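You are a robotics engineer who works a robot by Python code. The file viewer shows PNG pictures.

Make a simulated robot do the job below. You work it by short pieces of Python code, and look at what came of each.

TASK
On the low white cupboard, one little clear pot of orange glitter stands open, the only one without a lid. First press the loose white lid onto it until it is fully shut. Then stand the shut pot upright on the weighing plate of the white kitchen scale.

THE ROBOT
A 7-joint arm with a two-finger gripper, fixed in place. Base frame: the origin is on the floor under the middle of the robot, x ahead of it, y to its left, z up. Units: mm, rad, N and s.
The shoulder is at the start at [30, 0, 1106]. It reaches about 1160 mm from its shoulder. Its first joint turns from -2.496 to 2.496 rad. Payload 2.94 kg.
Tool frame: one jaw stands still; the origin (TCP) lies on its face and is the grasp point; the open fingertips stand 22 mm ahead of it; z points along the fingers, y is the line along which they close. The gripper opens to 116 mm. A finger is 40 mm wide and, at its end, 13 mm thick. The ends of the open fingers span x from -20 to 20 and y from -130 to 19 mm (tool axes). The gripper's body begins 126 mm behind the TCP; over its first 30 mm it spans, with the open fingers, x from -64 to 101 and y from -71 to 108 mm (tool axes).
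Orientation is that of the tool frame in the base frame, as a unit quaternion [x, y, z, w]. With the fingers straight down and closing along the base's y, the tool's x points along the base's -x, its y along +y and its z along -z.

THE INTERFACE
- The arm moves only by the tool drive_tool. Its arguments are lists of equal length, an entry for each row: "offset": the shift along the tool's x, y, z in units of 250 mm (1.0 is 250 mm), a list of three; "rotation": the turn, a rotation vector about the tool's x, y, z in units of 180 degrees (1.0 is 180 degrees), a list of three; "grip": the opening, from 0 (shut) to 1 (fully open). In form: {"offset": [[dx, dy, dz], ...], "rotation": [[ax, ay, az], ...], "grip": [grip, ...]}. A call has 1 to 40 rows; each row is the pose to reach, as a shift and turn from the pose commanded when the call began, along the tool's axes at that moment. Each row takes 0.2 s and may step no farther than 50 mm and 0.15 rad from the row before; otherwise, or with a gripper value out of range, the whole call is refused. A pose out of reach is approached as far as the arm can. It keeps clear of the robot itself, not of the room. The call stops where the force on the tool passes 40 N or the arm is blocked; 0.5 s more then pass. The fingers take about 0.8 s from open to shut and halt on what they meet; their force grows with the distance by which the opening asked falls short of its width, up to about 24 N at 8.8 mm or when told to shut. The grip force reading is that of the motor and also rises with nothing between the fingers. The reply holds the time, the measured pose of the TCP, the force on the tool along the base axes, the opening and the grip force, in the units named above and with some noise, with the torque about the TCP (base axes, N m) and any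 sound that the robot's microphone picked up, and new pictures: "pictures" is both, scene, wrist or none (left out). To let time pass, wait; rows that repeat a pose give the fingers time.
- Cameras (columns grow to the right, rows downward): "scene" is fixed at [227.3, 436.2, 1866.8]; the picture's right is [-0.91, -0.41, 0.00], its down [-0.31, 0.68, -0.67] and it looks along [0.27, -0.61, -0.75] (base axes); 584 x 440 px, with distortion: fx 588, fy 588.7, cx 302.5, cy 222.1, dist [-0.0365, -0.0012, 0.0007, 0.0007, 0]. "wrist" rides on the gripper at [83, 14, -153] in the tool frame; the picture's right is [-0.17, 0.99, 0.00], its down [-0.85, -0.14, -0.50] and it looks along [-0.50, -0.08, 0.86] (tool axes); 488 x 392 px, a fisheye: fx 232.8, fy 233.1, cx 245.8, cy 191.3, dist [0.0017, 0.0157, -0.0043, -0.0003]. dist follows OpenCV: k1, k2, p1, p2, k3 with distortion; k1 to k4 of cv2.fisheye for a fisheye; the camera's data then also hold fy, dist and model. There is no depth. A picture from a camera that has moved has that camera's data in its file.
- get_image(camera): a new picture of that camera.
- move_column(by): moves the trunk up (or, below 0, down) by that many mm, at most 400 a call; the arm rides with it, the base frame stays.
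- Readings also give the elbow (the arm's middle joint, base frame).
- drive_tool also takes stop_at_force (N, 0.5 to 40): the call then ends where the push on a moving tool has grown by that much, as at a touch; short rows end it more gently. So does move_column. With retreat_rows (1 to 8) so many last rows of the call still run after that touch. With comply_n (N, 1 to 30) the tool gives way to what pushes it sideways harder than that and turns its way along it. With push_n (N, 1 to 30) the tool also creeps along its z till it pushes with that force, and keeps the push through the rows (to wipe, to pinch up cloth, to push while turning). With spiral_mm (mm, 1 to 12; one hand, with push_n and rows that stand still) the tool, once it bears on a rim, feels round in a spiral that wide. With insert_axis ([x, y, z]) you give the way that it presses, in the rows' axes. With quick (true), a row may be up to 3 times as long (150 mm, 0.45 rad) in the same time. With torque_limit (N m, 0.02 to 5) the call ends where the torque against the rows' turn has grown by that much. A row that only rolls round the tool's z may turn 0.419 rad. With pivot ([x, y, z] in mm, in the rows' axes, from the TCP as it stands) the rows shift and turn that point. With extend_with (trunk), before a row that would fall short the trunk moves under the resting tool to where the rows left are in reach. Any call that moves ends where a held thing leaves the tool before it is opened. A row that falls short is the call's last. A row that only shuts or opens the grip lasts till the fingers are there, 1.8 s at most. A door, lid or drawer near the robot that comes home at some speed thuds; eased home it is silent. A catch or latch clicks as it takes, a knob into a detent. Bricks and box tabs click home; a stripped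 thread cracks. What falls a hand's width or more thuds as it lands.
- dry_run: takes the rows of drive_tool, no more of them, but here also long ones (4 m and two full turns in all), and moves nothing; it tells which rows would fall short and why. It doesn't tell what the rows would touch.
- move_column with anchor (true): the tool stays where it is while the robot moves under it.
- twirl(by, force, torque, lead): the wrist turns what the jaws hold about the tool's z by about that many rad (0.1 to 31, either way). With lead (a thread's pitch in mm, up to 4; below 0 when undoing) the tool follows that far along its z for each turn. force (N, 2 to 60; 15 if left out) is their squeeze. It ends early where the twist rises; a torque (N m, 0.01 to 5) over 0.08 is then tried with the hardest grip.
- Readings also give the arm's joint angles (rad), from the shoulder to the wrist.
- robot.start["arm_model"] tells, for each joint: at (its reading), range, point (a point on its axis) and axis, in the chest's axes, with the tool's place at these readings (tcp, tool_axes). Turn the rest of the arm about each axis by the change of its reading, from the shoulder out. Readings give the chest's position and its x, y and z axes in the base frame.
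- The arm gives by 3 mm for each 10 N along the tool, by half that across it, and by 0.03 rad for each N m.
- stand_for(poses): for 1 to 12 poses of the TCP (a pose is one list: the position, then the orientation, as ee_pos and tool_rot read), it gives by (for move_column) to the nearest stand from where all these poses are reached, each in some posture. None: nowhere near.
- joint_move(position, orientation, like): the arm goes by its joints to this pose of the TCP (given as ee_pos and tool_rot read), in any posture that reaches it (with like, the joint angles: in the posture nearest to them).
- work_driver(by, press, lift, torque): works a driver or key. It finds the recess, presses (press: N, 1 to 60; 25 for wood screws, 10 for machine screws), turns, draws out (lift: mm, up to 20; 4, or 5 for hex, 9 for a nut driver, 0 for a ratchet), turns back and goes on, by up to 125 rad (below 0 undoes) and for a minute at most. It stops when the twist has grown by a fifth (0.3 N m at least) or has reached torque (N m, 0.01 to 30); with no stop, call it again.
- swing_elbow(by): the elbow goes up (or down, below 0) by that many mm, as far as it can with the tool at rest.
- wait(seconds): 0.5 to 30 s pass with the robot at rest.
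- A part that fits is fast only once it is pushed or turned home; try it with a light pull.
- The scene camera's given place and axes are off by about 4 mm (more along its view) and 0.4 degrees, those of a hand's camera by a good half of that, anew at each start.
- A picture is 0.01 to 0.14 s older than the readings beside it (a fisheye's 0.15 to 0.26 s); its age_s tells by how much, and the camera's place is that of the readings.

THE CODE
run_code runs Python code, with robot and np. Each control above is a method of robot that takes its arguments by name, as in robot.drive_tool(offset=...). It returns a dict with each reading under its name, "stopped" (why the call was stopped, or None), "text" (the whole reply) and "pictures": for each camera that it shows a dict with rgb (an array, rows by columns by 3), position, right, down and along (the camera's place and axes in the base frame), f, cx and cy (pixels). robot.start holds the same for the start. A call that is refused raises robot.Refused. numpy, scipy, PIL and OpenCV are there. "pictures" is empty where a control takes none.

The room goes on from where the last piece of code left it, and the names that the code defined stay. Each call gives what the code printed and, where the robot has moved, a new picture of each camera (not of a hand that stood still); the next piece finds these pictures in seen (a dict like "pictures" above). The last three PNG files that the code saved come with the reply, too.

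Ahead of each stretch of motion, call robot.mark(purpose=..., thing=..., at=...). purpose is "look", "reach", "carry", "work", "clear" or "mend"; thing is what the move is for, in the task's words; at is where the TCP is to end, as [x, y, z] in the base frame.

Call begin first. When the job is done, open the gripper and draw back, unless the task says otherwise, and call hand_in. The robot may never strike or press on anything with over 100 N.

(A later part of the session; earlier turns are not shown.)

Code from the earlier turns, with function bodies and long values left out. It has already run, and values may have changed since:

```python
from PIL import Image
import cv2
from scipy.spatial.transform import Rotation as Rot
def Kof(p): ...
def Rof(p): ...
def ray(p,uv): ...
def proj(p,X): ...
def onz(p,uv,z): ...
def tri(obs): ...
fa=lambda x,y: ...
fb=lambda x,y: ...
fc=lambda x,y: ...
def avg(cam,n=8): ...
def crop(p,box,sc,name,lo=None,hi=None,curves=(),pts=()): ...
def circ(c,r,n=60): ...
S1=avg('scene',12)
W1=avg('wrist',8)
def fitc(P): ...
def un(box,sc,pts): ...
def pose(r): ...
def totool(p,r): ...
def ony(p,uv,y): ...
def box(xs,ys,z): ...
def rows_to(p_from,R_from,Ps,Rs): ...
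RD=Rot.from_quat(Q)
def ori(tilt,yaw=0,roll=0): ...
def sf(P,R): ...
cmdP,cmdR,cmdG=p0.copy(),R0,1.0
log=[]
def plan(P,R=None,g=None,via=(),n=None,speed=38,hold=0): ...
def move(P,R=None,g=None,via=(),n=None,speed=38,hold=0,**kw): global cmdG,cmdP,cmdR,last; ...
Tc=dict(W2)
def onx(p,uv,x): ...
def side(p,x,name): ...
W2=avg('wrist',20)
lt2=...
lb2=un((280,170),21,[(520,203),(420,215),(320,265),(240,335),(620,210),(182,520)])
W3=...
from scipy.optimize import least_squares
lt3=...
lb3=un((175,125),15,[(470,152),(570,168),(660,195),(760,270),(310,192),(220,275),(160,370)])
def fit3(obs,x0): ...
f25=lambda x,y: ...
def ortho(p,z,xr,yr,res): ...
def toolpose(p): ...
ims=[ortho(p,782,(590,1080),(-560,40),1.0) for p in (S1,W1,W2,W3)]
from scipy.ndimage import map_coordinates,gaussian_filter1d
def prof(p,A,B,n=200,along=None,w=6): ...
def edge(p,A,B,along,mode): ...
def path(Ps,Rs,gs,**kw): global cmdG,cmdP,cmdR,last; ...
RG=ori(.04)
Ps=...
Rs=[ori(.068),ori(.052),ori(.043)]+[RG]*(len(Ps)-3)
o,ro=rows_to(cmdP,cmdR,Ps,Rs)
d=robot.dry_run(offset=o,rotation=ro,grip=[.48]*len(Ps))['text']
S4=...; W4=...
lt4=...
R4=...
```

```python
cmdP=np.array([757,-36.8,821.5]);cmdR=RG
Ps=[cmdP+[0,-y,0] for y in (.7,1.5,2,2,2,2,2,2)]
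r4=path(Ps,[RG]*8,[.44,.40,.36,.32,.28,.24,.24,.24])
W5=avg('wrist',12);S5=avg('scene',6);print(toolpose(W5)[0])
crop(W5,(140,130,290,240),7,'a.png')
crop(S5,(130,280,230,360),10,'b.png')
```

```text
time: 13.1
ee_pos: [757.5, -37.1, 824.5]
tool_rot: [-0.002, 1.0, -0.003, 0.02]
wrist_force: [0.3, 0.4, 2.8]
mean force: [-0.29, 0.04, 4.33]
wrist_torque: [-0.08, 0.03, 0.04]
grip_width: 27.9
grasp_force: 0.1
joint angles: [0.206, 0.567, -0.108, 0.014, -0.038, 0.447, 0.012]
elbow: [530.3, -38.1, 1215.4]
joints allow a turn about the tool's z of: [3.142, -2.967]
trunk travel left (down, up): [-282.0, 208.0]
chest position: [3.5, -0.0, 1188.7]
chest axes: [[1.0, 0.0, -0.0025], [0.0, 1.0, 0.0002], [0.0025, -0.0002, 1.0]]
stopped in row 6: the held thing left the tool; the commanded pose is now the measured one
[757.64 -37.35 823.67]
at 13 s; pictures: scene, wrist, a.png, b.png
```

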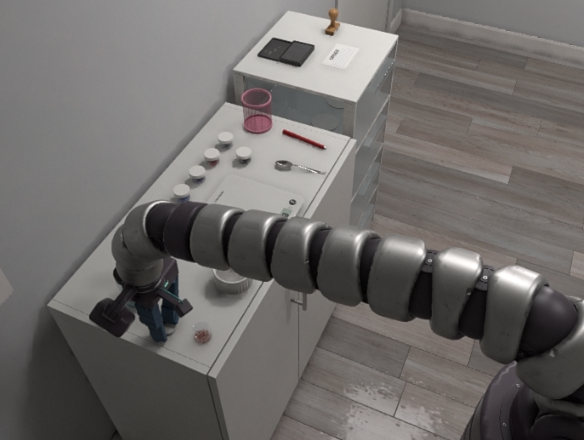

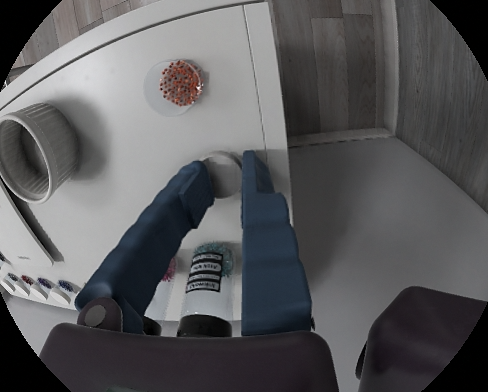

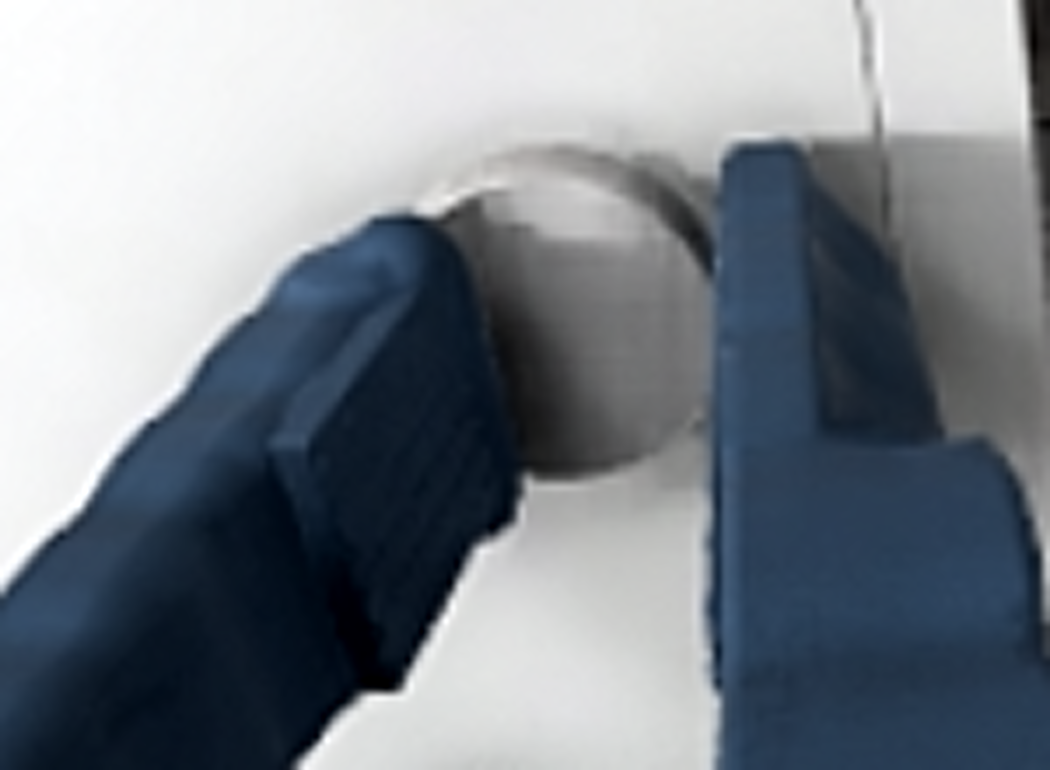

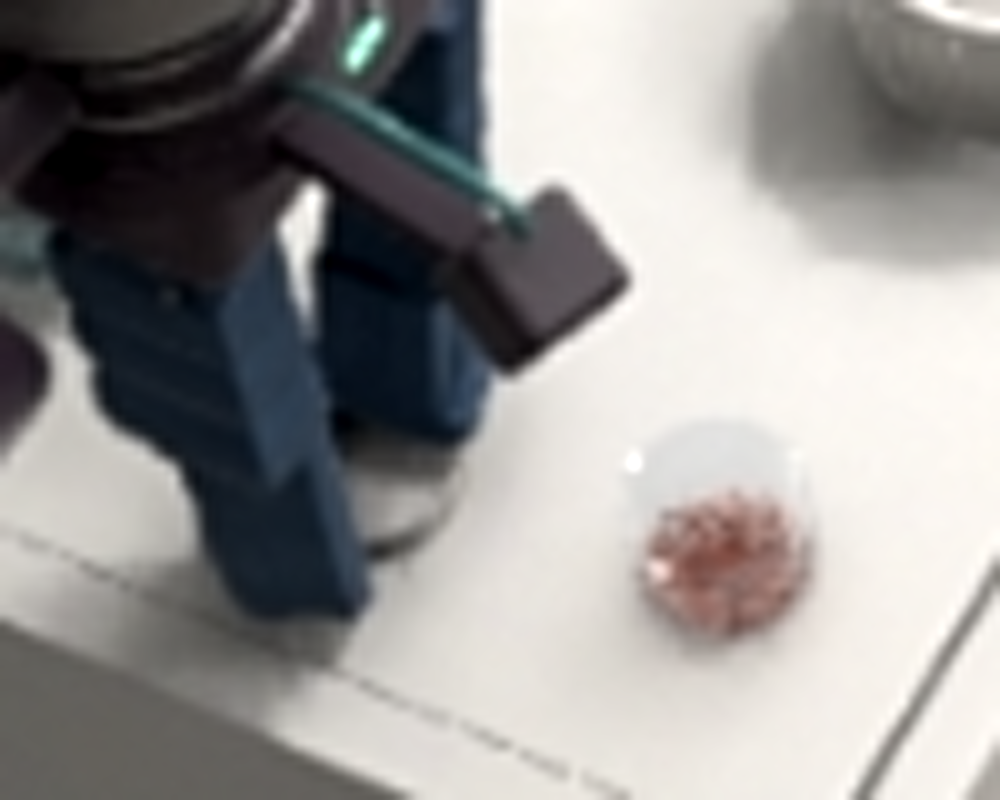

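```python
P5,R5=toolpose(W5);print((R5*RD.inv()).as_rotvec().round(4).tolist(),(R4*RD.inv()).as_rotvec().round(4).tolist())
lb5=un((140,130),7,[(550,145),(490,158),(440,192),(620,160),(680,205)])
lt5=un((140,130),7,[(550,168),(620,188),(680,240),(710,280),(690,430),(640,463),(570,478),(530,473),(470,200)])
print(fitc(onz(W5,lt5,808)))
cmdP=np.array([757.6,-37.3,824.0]);cmdR=R5
def ori2(t,ph,yaw=0): return Rot.from_euler('z',yaw)*Rot.from_euler('x',ph)*ori(t)
RG=ori2(.045,.125)
x,y=757.2,-37.6
Ps=[[757.6,-36.8,826],[757.5,-36.5,827.5],[x,-36.5,828],[x,-36.8,828],[x,-37.2,827.5],[x,y,826.5]]+[[x,y,z] for z in np.arange(825.5,816.5,-.8)]
Rs=[R5,ori2(.041,.01),ori2(.042,.04),ori2(.043,.08),ori2(.045,.11),RG]+[RG]*(len(Ps)-6)
gs=[.24,.30,.38,.43]+[.43]*(len(Ps)-4)
o,ro=rows_to(cmdP,cmdR,Ps,Rs);d=robot.dry_run(offset=o,rotation=ro,grip=gs)['text'];print(d)
if 'every row' in d:
    robot.mark(purpose='mend',thing='loose white lid',at=[757,-37.6,822])
    r5=path(Ps[:6],Rs[:6],gs[:6])
    r5=path(Ps[6:],Rs[6:],gs[6:],stop_at_force=3)
    W6=avg('wrist',12);S6=avg('scene',6);print(toolpose(W6)[0])
    crop(W6,(140,130,290,240),7,'a.png')
    crop(S6,(130,280,230,360),10,'b.png')
```

```text
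[-0.0063, -0.0403, 0.0024] [0.0003, -0.0409, -0.0024]
(array([755.64, -59.36]), np.float64(20.095885437916596), np.float64(0.5630551660200664))
every row is in reach
time: 14.8
ee_pos: [757.7, -39.4, 827.6]
tool_rot: [0.001, 0.998, 0.063, 0.023]
wrist_force: [-0.6, -0.5, 0.6]
wrist_torque: [0.02, 0.0, 0.0]
grip_width: 49.7
grasp_force: 0.1
joint angles: [0.276, 0.579, -0.11, -0.003, 0.094, 0.461, -0.075]
elbow: [528.7, -70.2, 1207.7]
joints allow a turn about the tool's z of: [3.142, -2.967]
trunk travel left (down, up): [-282.0, 208.0]
chest position: [3.7, -0.3, 1188.7]
chest axes: [[1.0, 0.0, -0.0027], [0.0, 1.0, 0.0005], [0.0027, -0.0005, 1.0]]
time: 16.0
ee_pos: [756.8, -38.2, 825.6]
tool_rot: [0.001, 0.998, 0.063, 0.023]
wrist_force: [-0.5, 0.0, -0.7]
wrist_torque: [0.04, -0.02, -0.01]
grip_width: 49.7
grasp_force: 0.1
joint angles: [0.278, 0.578, -0.11, -0.002, 0.094, 0.459, -0.075]
elbow: [528.7, -70.2, 1207.7]
joints allow a turn about the tool's z of: [3.142, -2.967]
trunk travel left (down, up): [-282.0, 208.0]
chest position: [3.6, -0.2, 1188.7]
chest axes: [[1.0, 0.0, -0.0026], [0.0, 1.0, 0.0004], [0.0026, -0.0004, 1.0]]
stopped in row 3: the force on the tool changed by as much as was asked; the commanded pose now lies on the row's line, as far along as the tool got
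[757.67 -37.86 824.79]
at 16 s; pictures: scene, wrist, a.png, b.png
```

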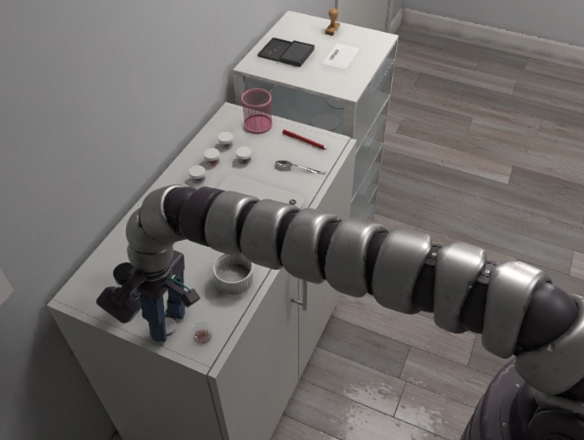

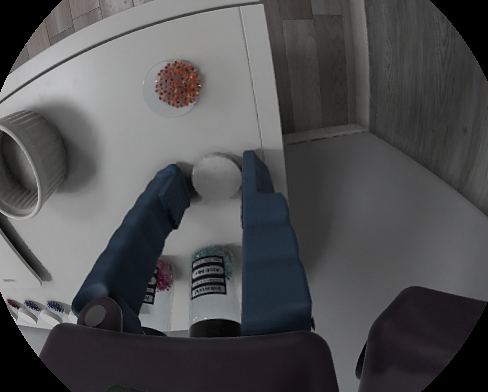

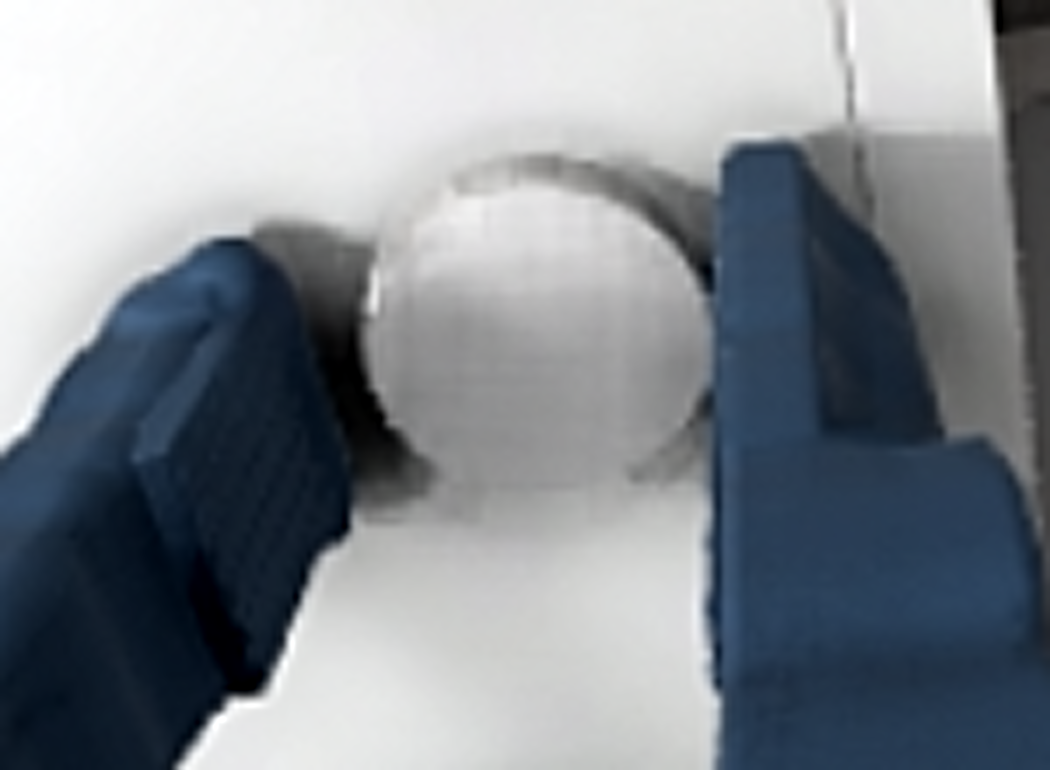

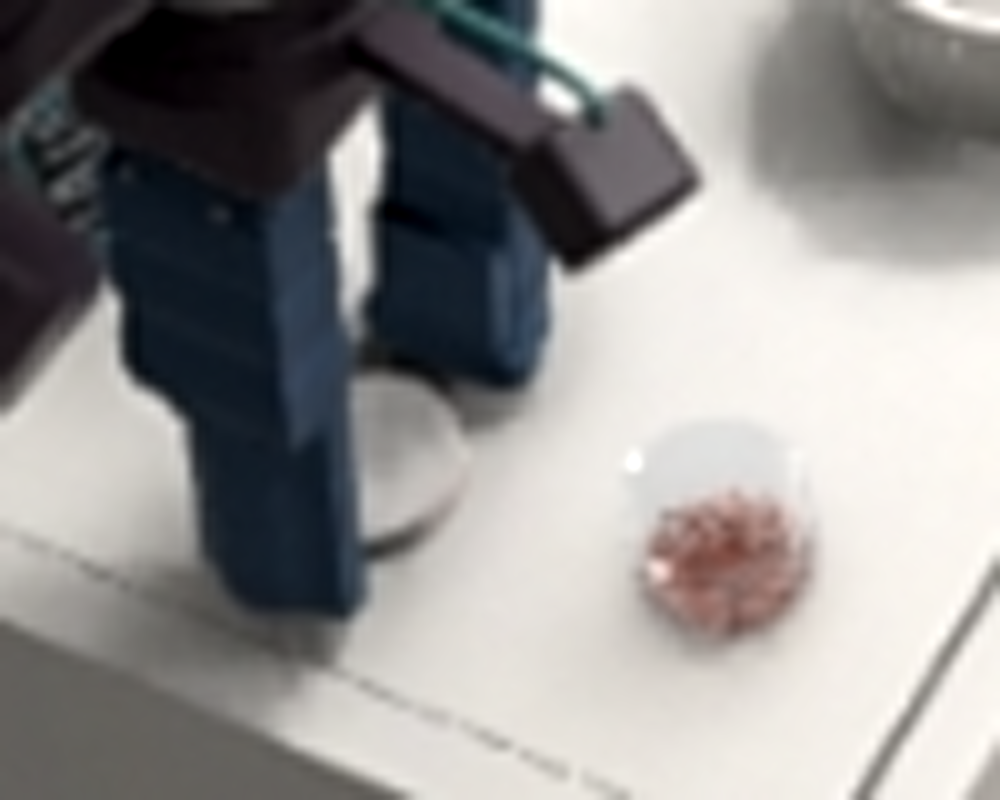

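```python
cmdP=np.array([757.2,-37.6,824.8]);cmdR=RG
Ps=[cmdP+[0,0.5,-z] for z in (1,2,2,2,2)]
r6=path(Ps,[RG]*5,[.43]*5)
W6=avg('wrist',8);print(toolpose(W6)[0],(toolpose(W6)[1]*RD.inv()).as_rotvec().round(4).tolist())
crop(W6,(140,130,290,240),7,'a.png')
```

```text
time: 17.1
ee_pos: [757.1, -38.7, 825.0]
tool_rot: [0.001, 0.998, 0.06, 0.023]
wrist_force: [-0.6, -1.4, 2.9]
mean force: [-0.77, -1.27, 3.43]
wrist_torque: [-0.25, 0.05, -0.03]
grip_width: 50.0
grasp_force: 0.9
joint angles: [0.271, 0.581, -0.108, -0.007, 0.086, 0.463, -0.068]
elbow: [524.2, -67.5, 1206.0]
joints allow a turn about the tool's z of: [3.142, -2.967]
trunk travel left (down, up): [-282.0, 208.0]
chest position: [3.2, -0.3, 1188.7]
chest axes: [[1.0, -0.0001, -0.0023], [0.0001, 1.0, 0.0005], [0.0023, -0.0005, 1.0]]
[756.71 -39.24 823.83] [0.12, -0.0422, -0.0009]
at 17 s; pictures: scene, wrist, a.png
```

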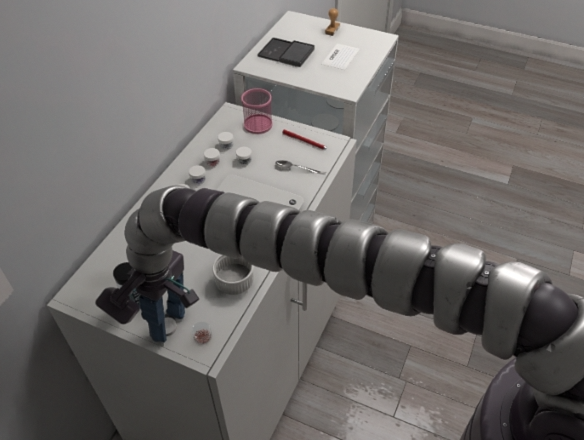

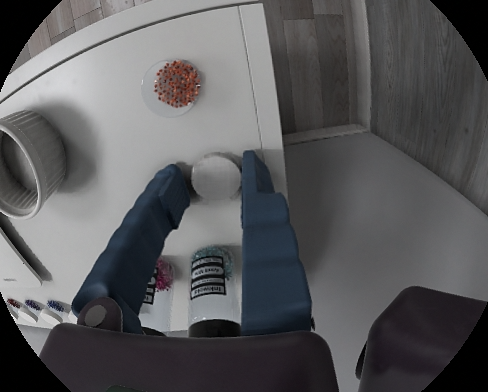

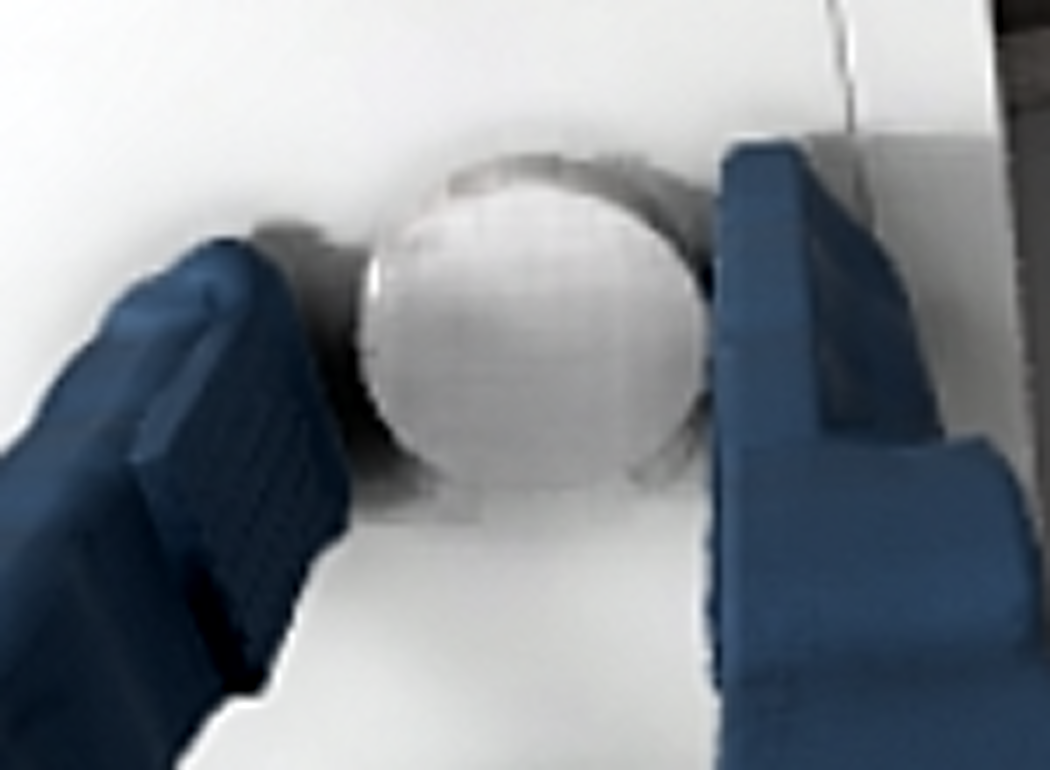

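```python
Ps=[cmdP+[0,-.5,0.3]]*7
r7=path(Ps,[RG]*7,[.40,.37,.34,.31,.275,.275,.275])
W7=avg('wrist',12);S7=avg('scene',6);print(toolpose(W7)[0],(toolpose(W7)[1]*RD.inv()).as_rotvec().round(4).tolist())
crop(W7,(140,130,290,240),7,'a.png')
crop(S7,(130,280,230,360),10,'b.png')
```

```text
time: 19.3
ee_pos: [755.6, -38.5, 829.2]
tool_rot: [0.002, 0.998, 0.055, 0.026]
wrist_force: [0.5, -1.2, 13.7]
mean force: [-0.29, -1.35, 11.24]
wrist_torque: [-0.62, 0.01, 0.02]
grip_width: 34.4
grasp_force: 7.8
joint angles: [0.276, 0.569, -0.115, 0.012, 0.086, 0.447, -0.065]
elbow: [524.1, -70.5, 1217.5]
joints allow a turn about the tool's z of: [3.142, -2.967]
trunk travel left (down, up): [-282.0, 208.0]
chest position: [1.2, -0.9, 1187.1]
chest axes: [[1.0, 0.0001, -0.0017], [-0.0001, 1.0, 0.0004], [0.0017, -0.0004, 1.0]]
[756.36 -38.09 827.68] [0.113, -0.0519, -0.0003]
at 19 s; pictures: scene, wrist, a.png, b.png
```

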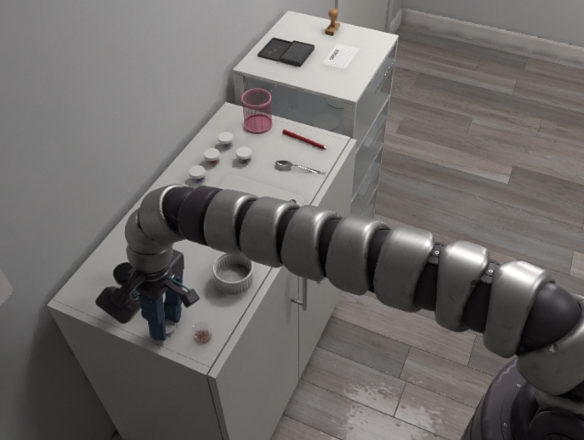

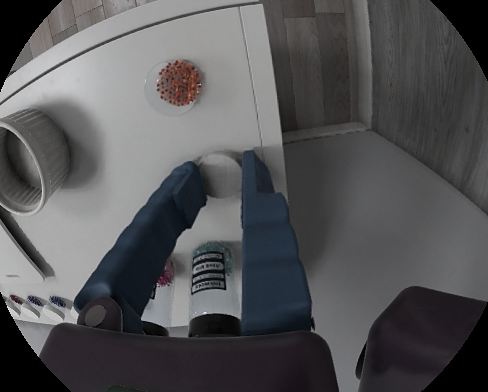

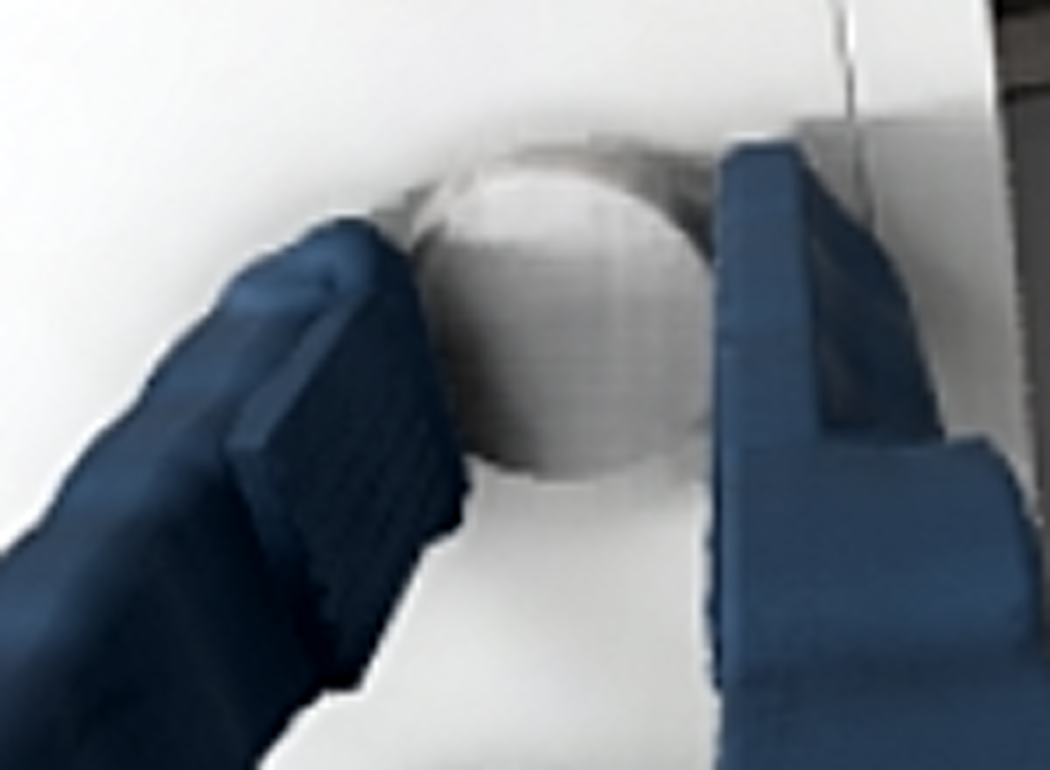

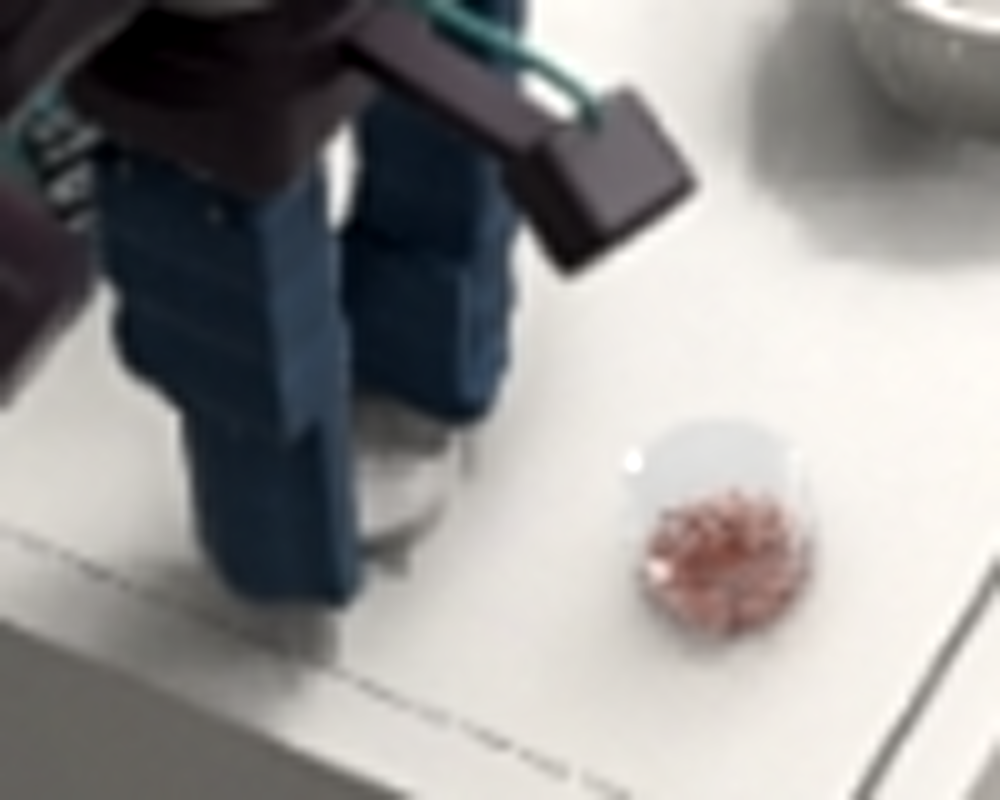

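```python
W7=avg('wrist',24);S7=avg('scene',16)
def tile(ps,box,sc,name,lo,hi,gam=1):
    out=[]
    for p in ps:
        x0,y0,x1,y1=box
        a=cv2.resize(np.array(p['rgb'],np.float32)[y0:y1,x0:x1],None,fx=sc,fy=sc,interpolation=cv2.INTER_CUBIC)
        out.append((np.clip((a-lo)/(hi-lo),0,1)**gam*255).astype(np.uint8))
    n=len(out)
    Image.fromarray(np.vstack([np.hstack(out[:n//2]),np.hstack(out[n//2:])]) if n>2 else np.hstack(out)).save(name)
tile([S4,S5,S6,S7],(142,300,192,350),11,'a.png',5,170,.8)
tile([W4,W5,W6,W7],(150,138,262,218),6,'b.png',5,150,.7)
side({**Tc,'rgb':W5['rgb']},20,'c.png')
```

```text
at 19 s; pictures: a.png, b.png, c.png
```

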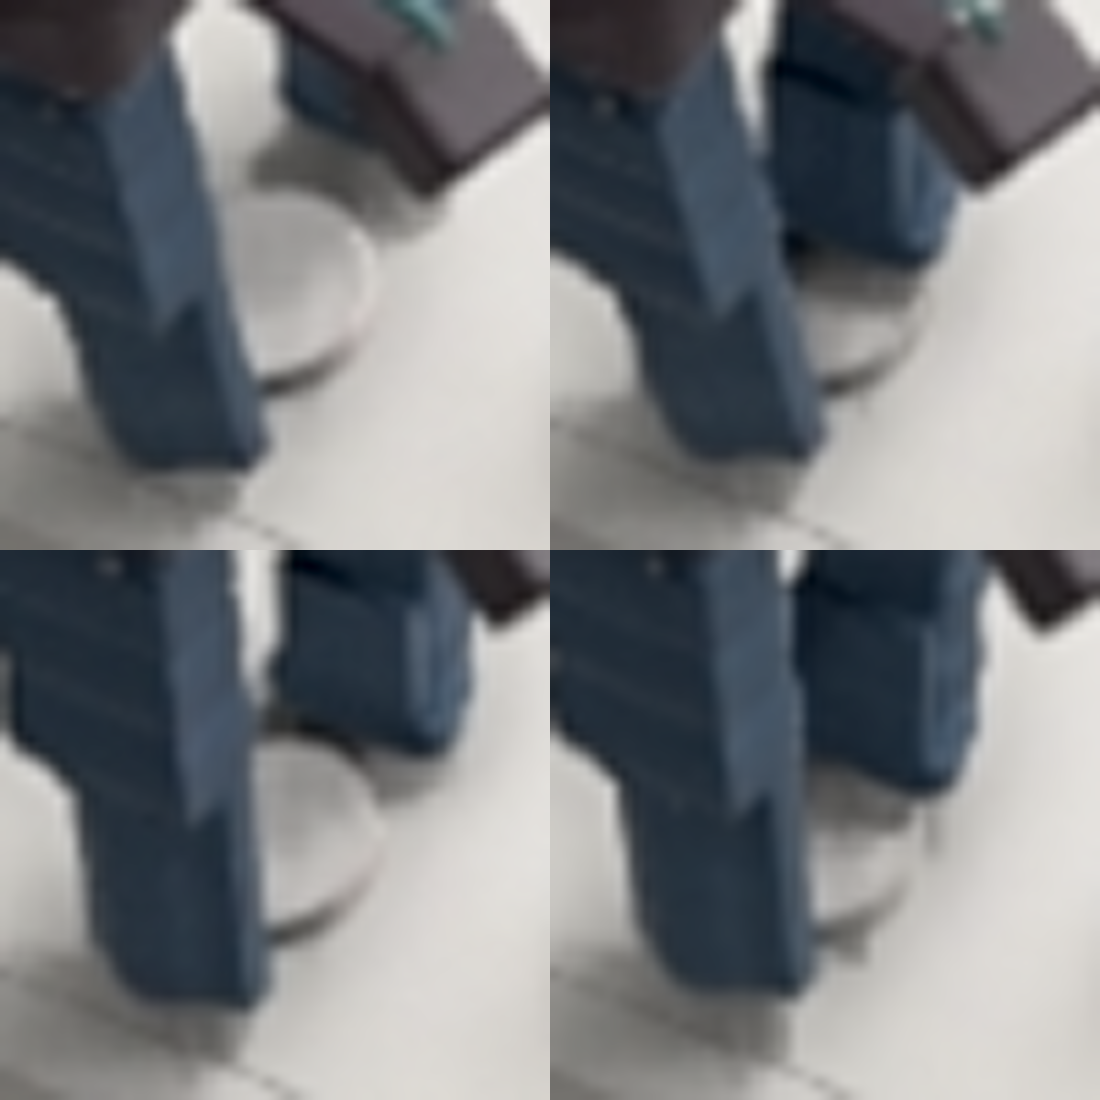

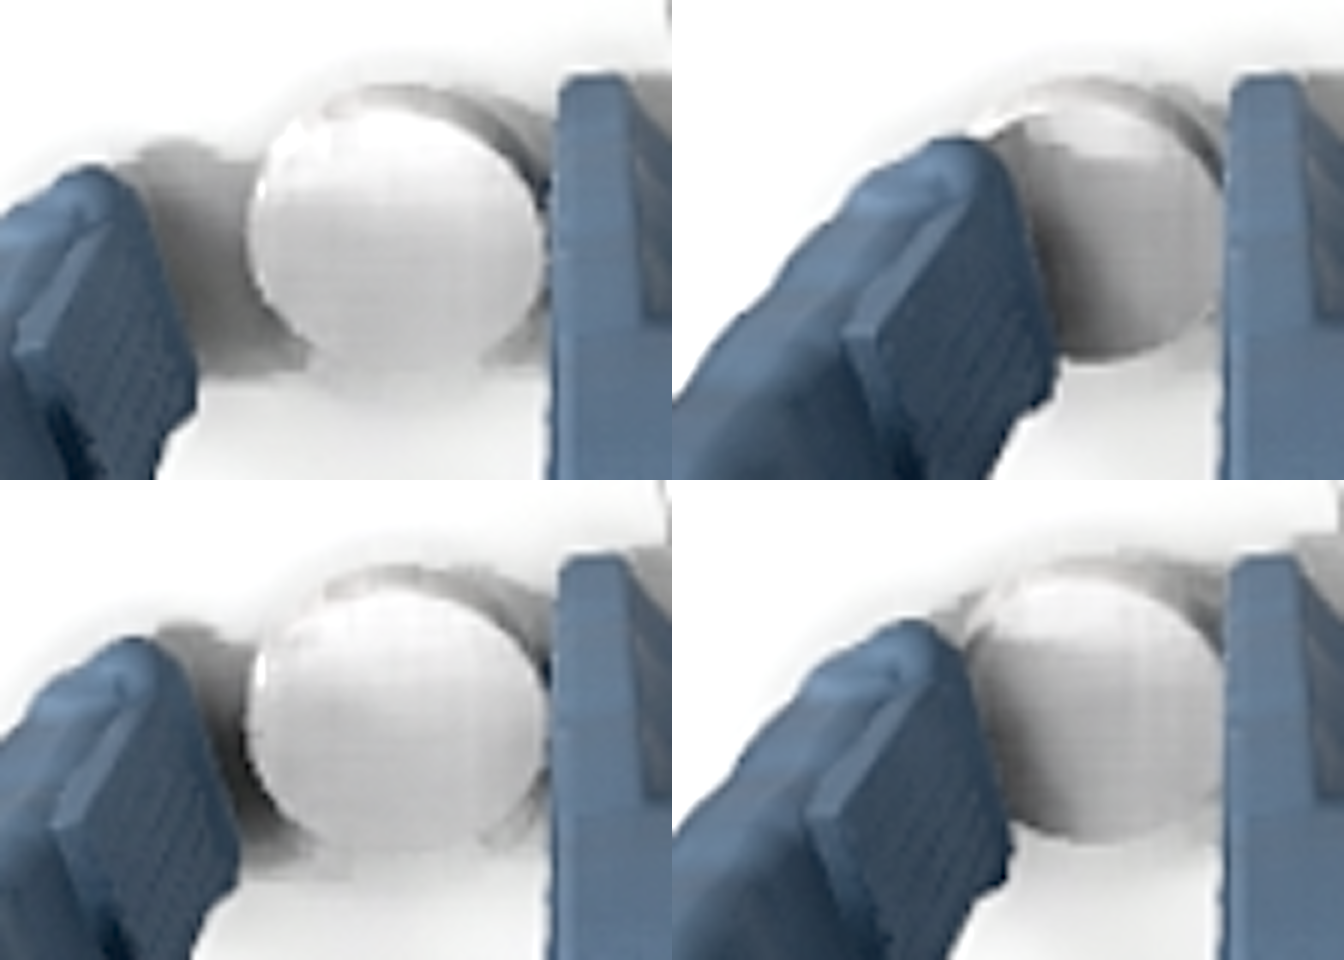

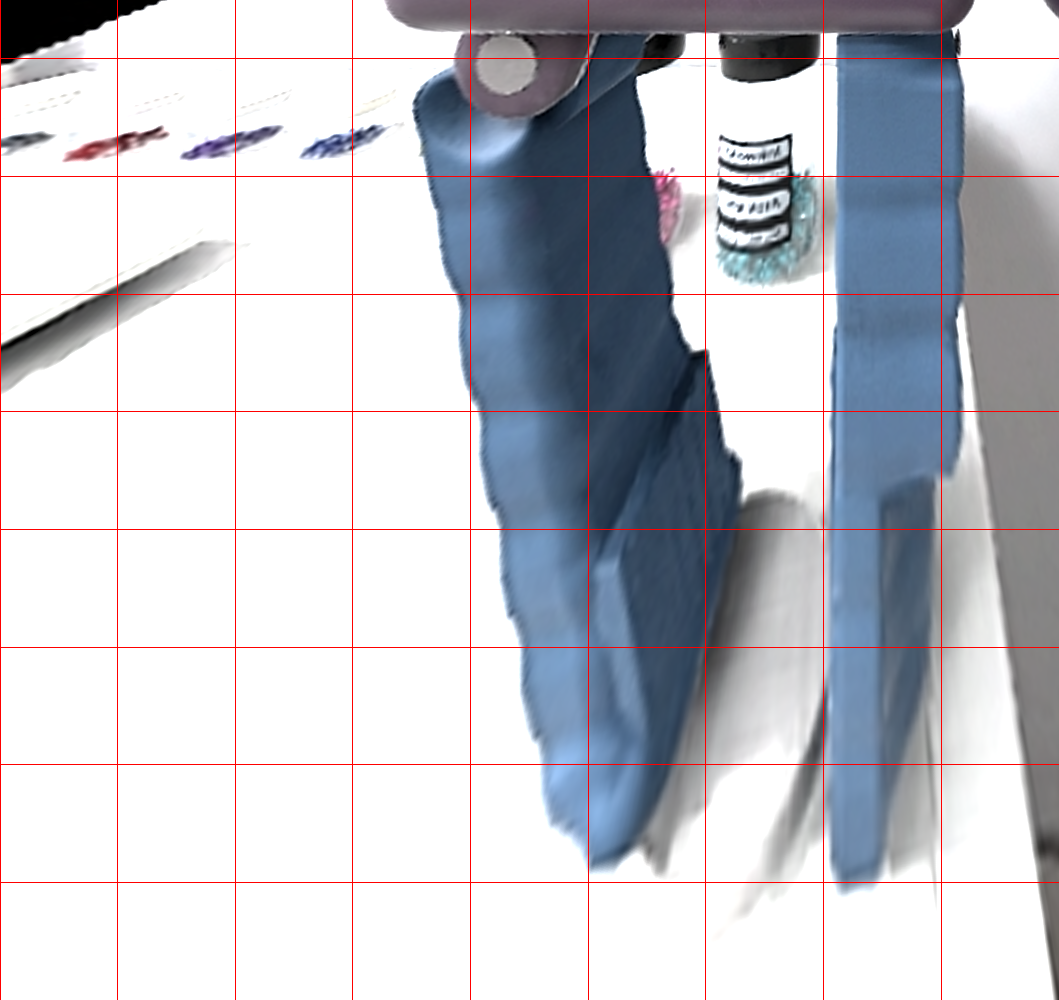

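```python
def rect(p,x,yr,zr,res):
    ys=np.arange(*yr,res);zs=np.arange(*zr,res)
    Y,Z=np.meshgrid(ys,zs);uv=proj(p,np.c_[np.full(Y.size,x),Y.ravel(),Z.ravel()]).astype(np.float32)
    return cv2.remap(np.array(p['rgb'],np.float32),uv[:,0].reshape(Y.shape),uv[:,1].reshape(Y.shape),cv2.INTER_CUBIC)
out=[]
for W,(x0,y0) in ((W1,(78,180)),(W2,(138,160)),(W7,(162,155)),(W5,(170,155))):
    a=cv2.resize(np.array(W['rgb'],np.float32)[y0:y0+80,x0:x0+52],None,fx=7,fy=7,interpolation=cv2.INTER_LANCZOS4)
    out.append((np.clip((a-8)/70,0,1)*255).astype(np.uint8))
Image.fromarray(np.hstack(out)).save('a.png')
crop(W7,(165,152,215,205),20,'b.png',lo=12,hi=72)
crop(S7,(155,285,190,328),24,'c.png',lo=10,hi=100)
```

```text
at 19 s; pictures: a.png, b.png, c.png
```

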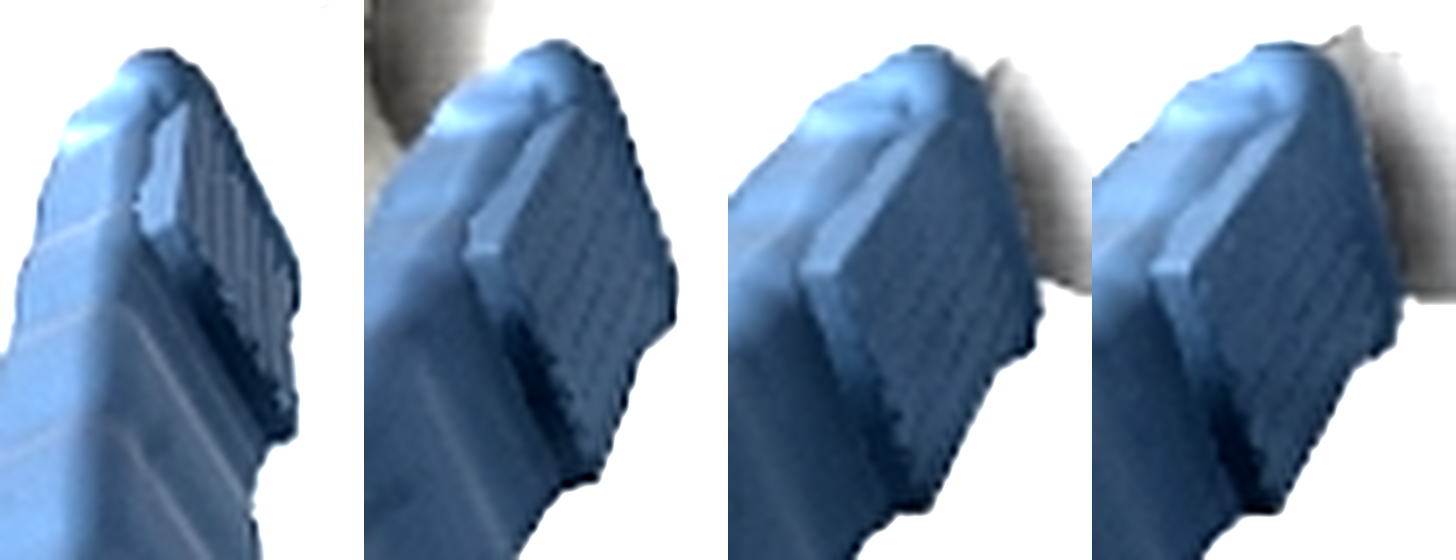

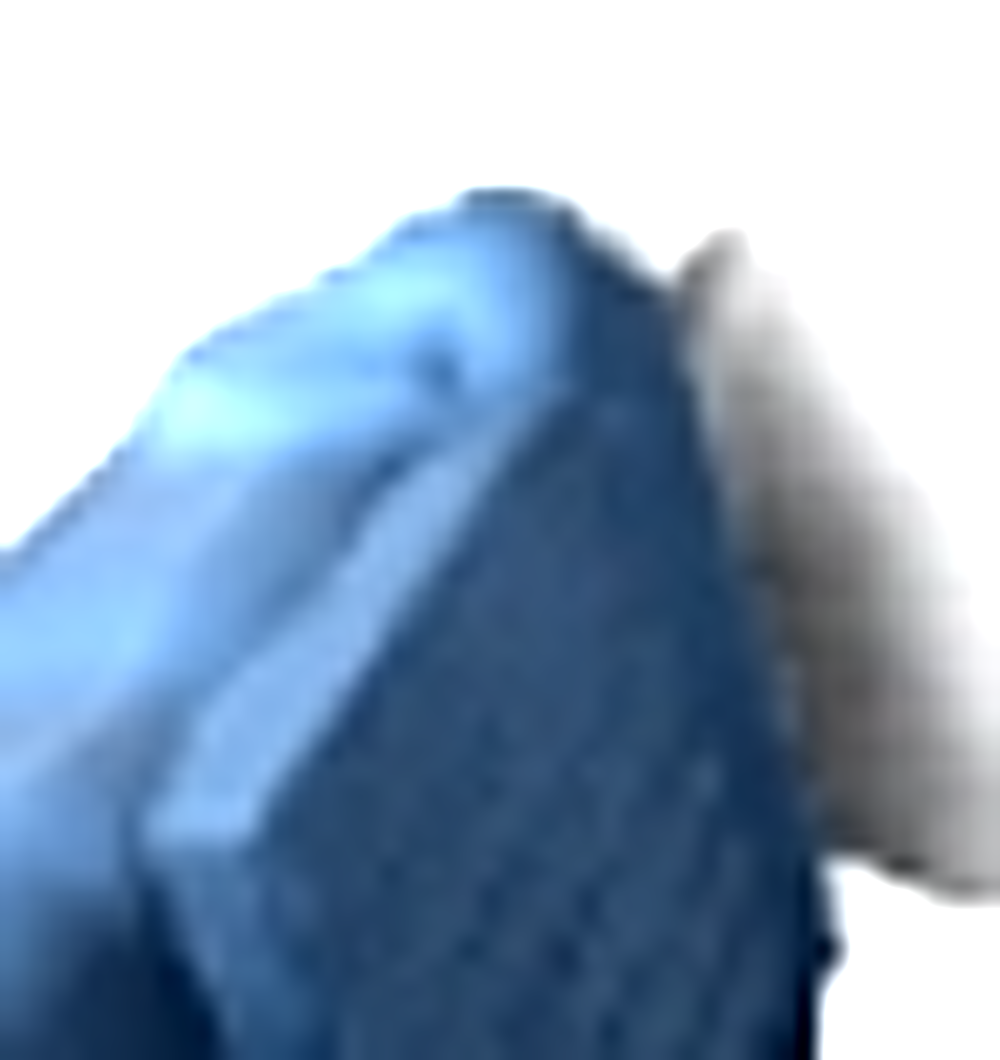

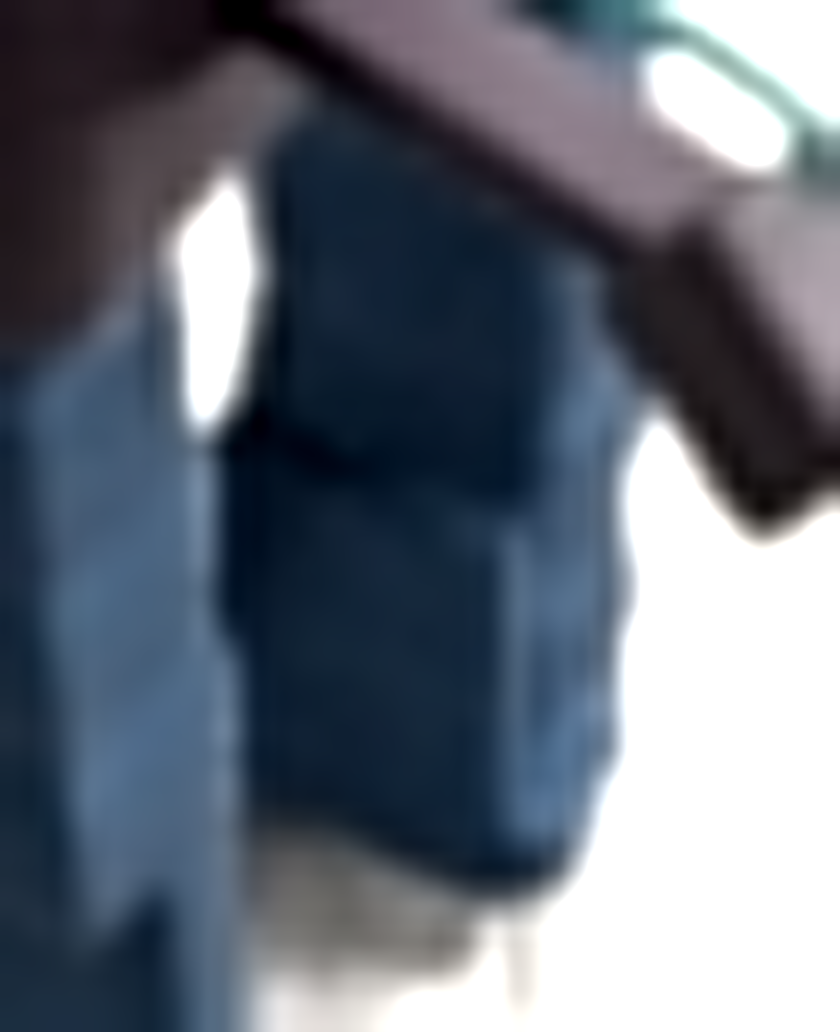

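```python
orig=[(78,180),(138,160),(162,155),(170,155)]
feat={ 'rn':[(175,229),(497,249),(836,270),(1188,273)],
       'fn':[(187,100),(572,110),(948,117),(1303,115)],
       'rf':[(297,437),(598,479),(930,511),(1280,510)],
       'dim':[(165,98),(545,93),(903,98),(1268,92)]}
obs={k:[un(o,7,(u[0]-364*i,u[1])) for i,(o,u) in enumerate(zip(orig,v))] for k,v in feat.items()}
def rotf(P,h,a):
    P=np.array(P,float);d=P[...,1:]-h;c,s_=np.cos(a),np.sin(a)
    return np.concatenate([P[...,:1],np.stack([h[0]+c*d[...,0]+s_*d[...,1],h[1]-s_*d[...,0]+c*d[...,1]],-1)],-1)
def res(x):
    h=x[:2];an=[x[2],0,x[3],x[4]];w=x[5]
    P={'rn':[w,x[6],x[7]],'rf':[-w,x[6],x[7]],'fn':[w,x[8],x[9]],'dim':x[10:13]}
    return np.concatenate([proj(Tc,rotf(P[k],h,a))-u for k in P for a,u in zip(an,obs[k])]+[[ (x[1]+121)/2]])
o=least_squares(res,[-50,-121,-.45,.16,.2,15,-60,-22,-60,10,17,-63,8]);print(o.x,np.std(o.fun));hx=o.x
h=hx[:2]
def silh(W,x,y0,y1):
    X,v=prof({**Tc,'rgb':W['rgb']},np.array([x,y0,15.]),np.array([x,y1,15.]),along=[1,0,0],w=3)
    g=np.array(W['rgb'],float);q=(g[...,0]+3)/(g[...,2]+3)
    X,v=prof({**Tc,'rgb':np.dstack([q]*3)},np.array([x,y0,15.]),np.array([x,y1,15.]),along=[1,0,0],w=3)
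    return X[np.argmax(v>0.82)]
for W,a,op in ((W1,hx[2],116),(W2,0,56),(W7,hx[3],34),(W5,hx[4],28)):
    for x in (-8,0,8):
        yg=rotf([0,-60,15],h,a);yg=14.3+(yg[1]-14.3)*(168.3/(yg[2]+153.3))
        P=silh(W,x,yg-7,yg+9);Pf=rotf(P,h,-a);Cf=rotf(Tc['position'],h,-a);d=(Pf-Cf)[1:];d/=np.linalg.norm(d);n=np.array([d[1],-d[0]])
        print(op,x,P,'normal deg',round(np.degrees(np.arctan2(n[1],n[0])),1),'support about (-64,11)',round(n@(Pf[1:]-[-64,11]),2))
```

```text
[ -57.79 -120.71   -0.46    0.17    0.21   14.72  -59.84  -22.51  -61.64
   10.33   18.49  -63.65    7.37] 0.4412050597503525
116 -8 [  -8.   -131.22   15.  ] normal deg 14.7 support about (-64,11) 5.77
116 0 [   0.   -131.22   15.  ] normal deg 14.7 support about (-64,11) 5.77
116 8 [   8.   -131.94   15.  ] normal deg 14.9 support about (-64,11) 5.28
56 -8 [ -8.   -58.24  15.  ] normal deg 23.3 support about (-64,11) 6.88
56 0 [  0.   -58.16  15.  ] normal deg 23.3 support about (-64,11) 6.95
56 8 [  8.   -58.08  15.  ] normal deg 23.3 support about (-64,11) 7.02
34 -8 [ -8.   -35.79  15.  ] normal deg 26.0 support about (-64,11) 7.56
34 0 [  0.   -35.63  15.  ] normal deg 26.0 support about (-64,11) 7.71
34 8 [  8.   -35.95  15.  ] normal deg 26.1 support about (-64,11) 7.41
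28 -8 [ -8.   -28.97  15.  ] normal deg 26.7 support about (-64,11) 8.05
28 0 [  0.   -28.73  15.  ] normal deg 26.6 support about (-64,11) 8.28
28 8 [  8.   -29.29  15.  ] normal deg 26.8 support about (-64,11) 7.74
at 19 s; pictures: none, as the robot has not moved
```

```python
print(cmdP)
best=None
for t in (.035,.03,.025,.02,.015,.01):
    o,ro=rows_to(cmdP,cmdR,[cmdP+[1,0,-3],cmdP+[1,0,-5]],[ori2(t,.13)]*2)
    d=robot.dry_run(offset=o,rotation=ro,grip=[.37]*2)['text'];print(t,d[:100])
lt7=un((140,130),7,[(540,168),(620,183),(690,235),(660,460),(580,479),(510,470),(470,455),(425,220),(470,183)])
for z in (10,13,16): print(z,fitc(onz(Tc,lt7,z)),fitc(onz(Tc,lt5,z)),fitc(onz(Tc,lt4,z)))
```

```text
[757.2 -37.6 823.1]
0.035 every row is in reach
0.03 every row is in reach
0.025 every row is in reach
0.02 every row is in reach
0.015 every row is in reach
0.01 every row is in reach
10 (array([  5.7 , -20.33]), np.float64(19.68138576911596), np.float64(0.2893583961164039)) (array([  5.46, -20.47]), np.float64(19.060949035395883), np.float64(0.49854791266176707)) (array([  4.11, -23.48]), np.float64(19.831033747664417), np.float64(0.2302908281859075))
13 (array([  4.28, -20.97]), np.float64(20.04295439928955), np.float64(0.29467422703097584)) (array([  4.03, -21.11]), np.float64(19.411119562684235), np.float64(0.5077067842967036)) (array([  2.65, -24.17]), np.float64(20.195351575239357), np.float64(0.23452152313114788))
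16 (array([  2.85, -21.6 ]), np.float64(20.40452302946312), np.float64(0.2999900579455445)) (array([  2.6 , -21.75]), np.float64(19.761290089972587), np.float64(0.5168656559316406)) (array([  1.2 , -24.87]), np.float64(20.5596694028143), np.float64(0.23875221807638883))
at 19 s; pictures: scene, wrist
```

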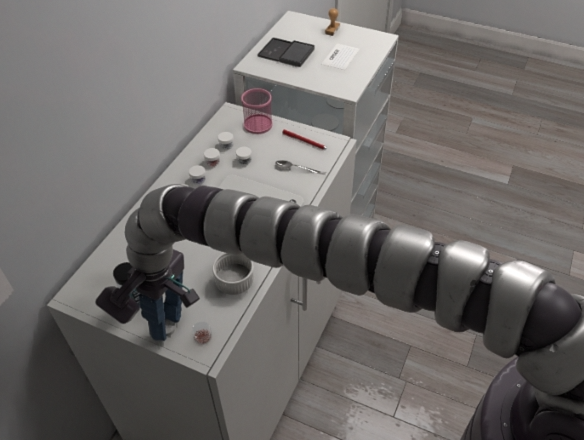

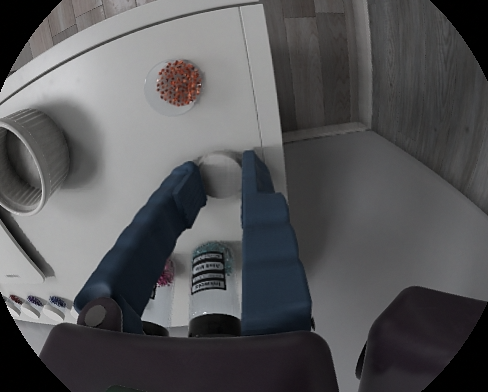

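```python
RG=ori2(.015,.13)
Ps=[[757.2,-37.6,823.1],[757.2,-37.6,823.1],[757.3,-37.4,823.1],[757.5,-37.3,822.6],[757.7,-37.3,821.8],[757.8,-37.3,821]]+[[757.8,-37.3,820.4]]*4
Rs=[ori2(t,.125+.005*(.045-t)/.03) for t in (.045,.045,.04,.03,.02,.015)]+[RG]*4
r8=path(Ps,Rs,[.33]+[.37]*9)
def look(n=10,ns=6):
    W=avg('wrist',n);S=avg('scene',ns);P,R=toolpose(W);print('cam-derived TCP',P,(R*RD.inv()).as_rotvec().round(4).tolist());return W,S
W8,S8=look()
crop(W8,(140,130,290,240),7,'a.png')
crop(S8,(130,280,230,360),10,'b.png')
```

```text
time: 23.0
ee_pos: [758.1, -39.1, 824.0]
tool_rot: [0.002, 0.998, 0.06, 0.008]
wrist_force: [-0.6, -1.2, 7.1]
mean force: [-1.93, -1.34, 6.29]
wrist_torque: [-0.35, 0.13, -0.06]
grip_width: 43.2
grasp_force: 0.0
joint angles: [0.126, 0.639, -0.009, -0.098, 0.115, 0.538, -0.098]
elbow: [526.0, -57.4, 1168.7]
joints allow a turn about the tool's z of: [3.142, -2.793]
trunk travel left (down, up): [-282.0, 208.0]
chest position: [3.2, -0.3, 1193.8]
chest axes: [[1.0, 0.0003, -0.0021], [-0.0003, 1.0, 0.0003], [0.0021, -0.0003, 1.0]]
cam-derived TCP [758.01 -38.34 822.68] [0.121, -0.0178, -0.003]
at 23 s; pictures: scene, wrist, a.png, b.png
```

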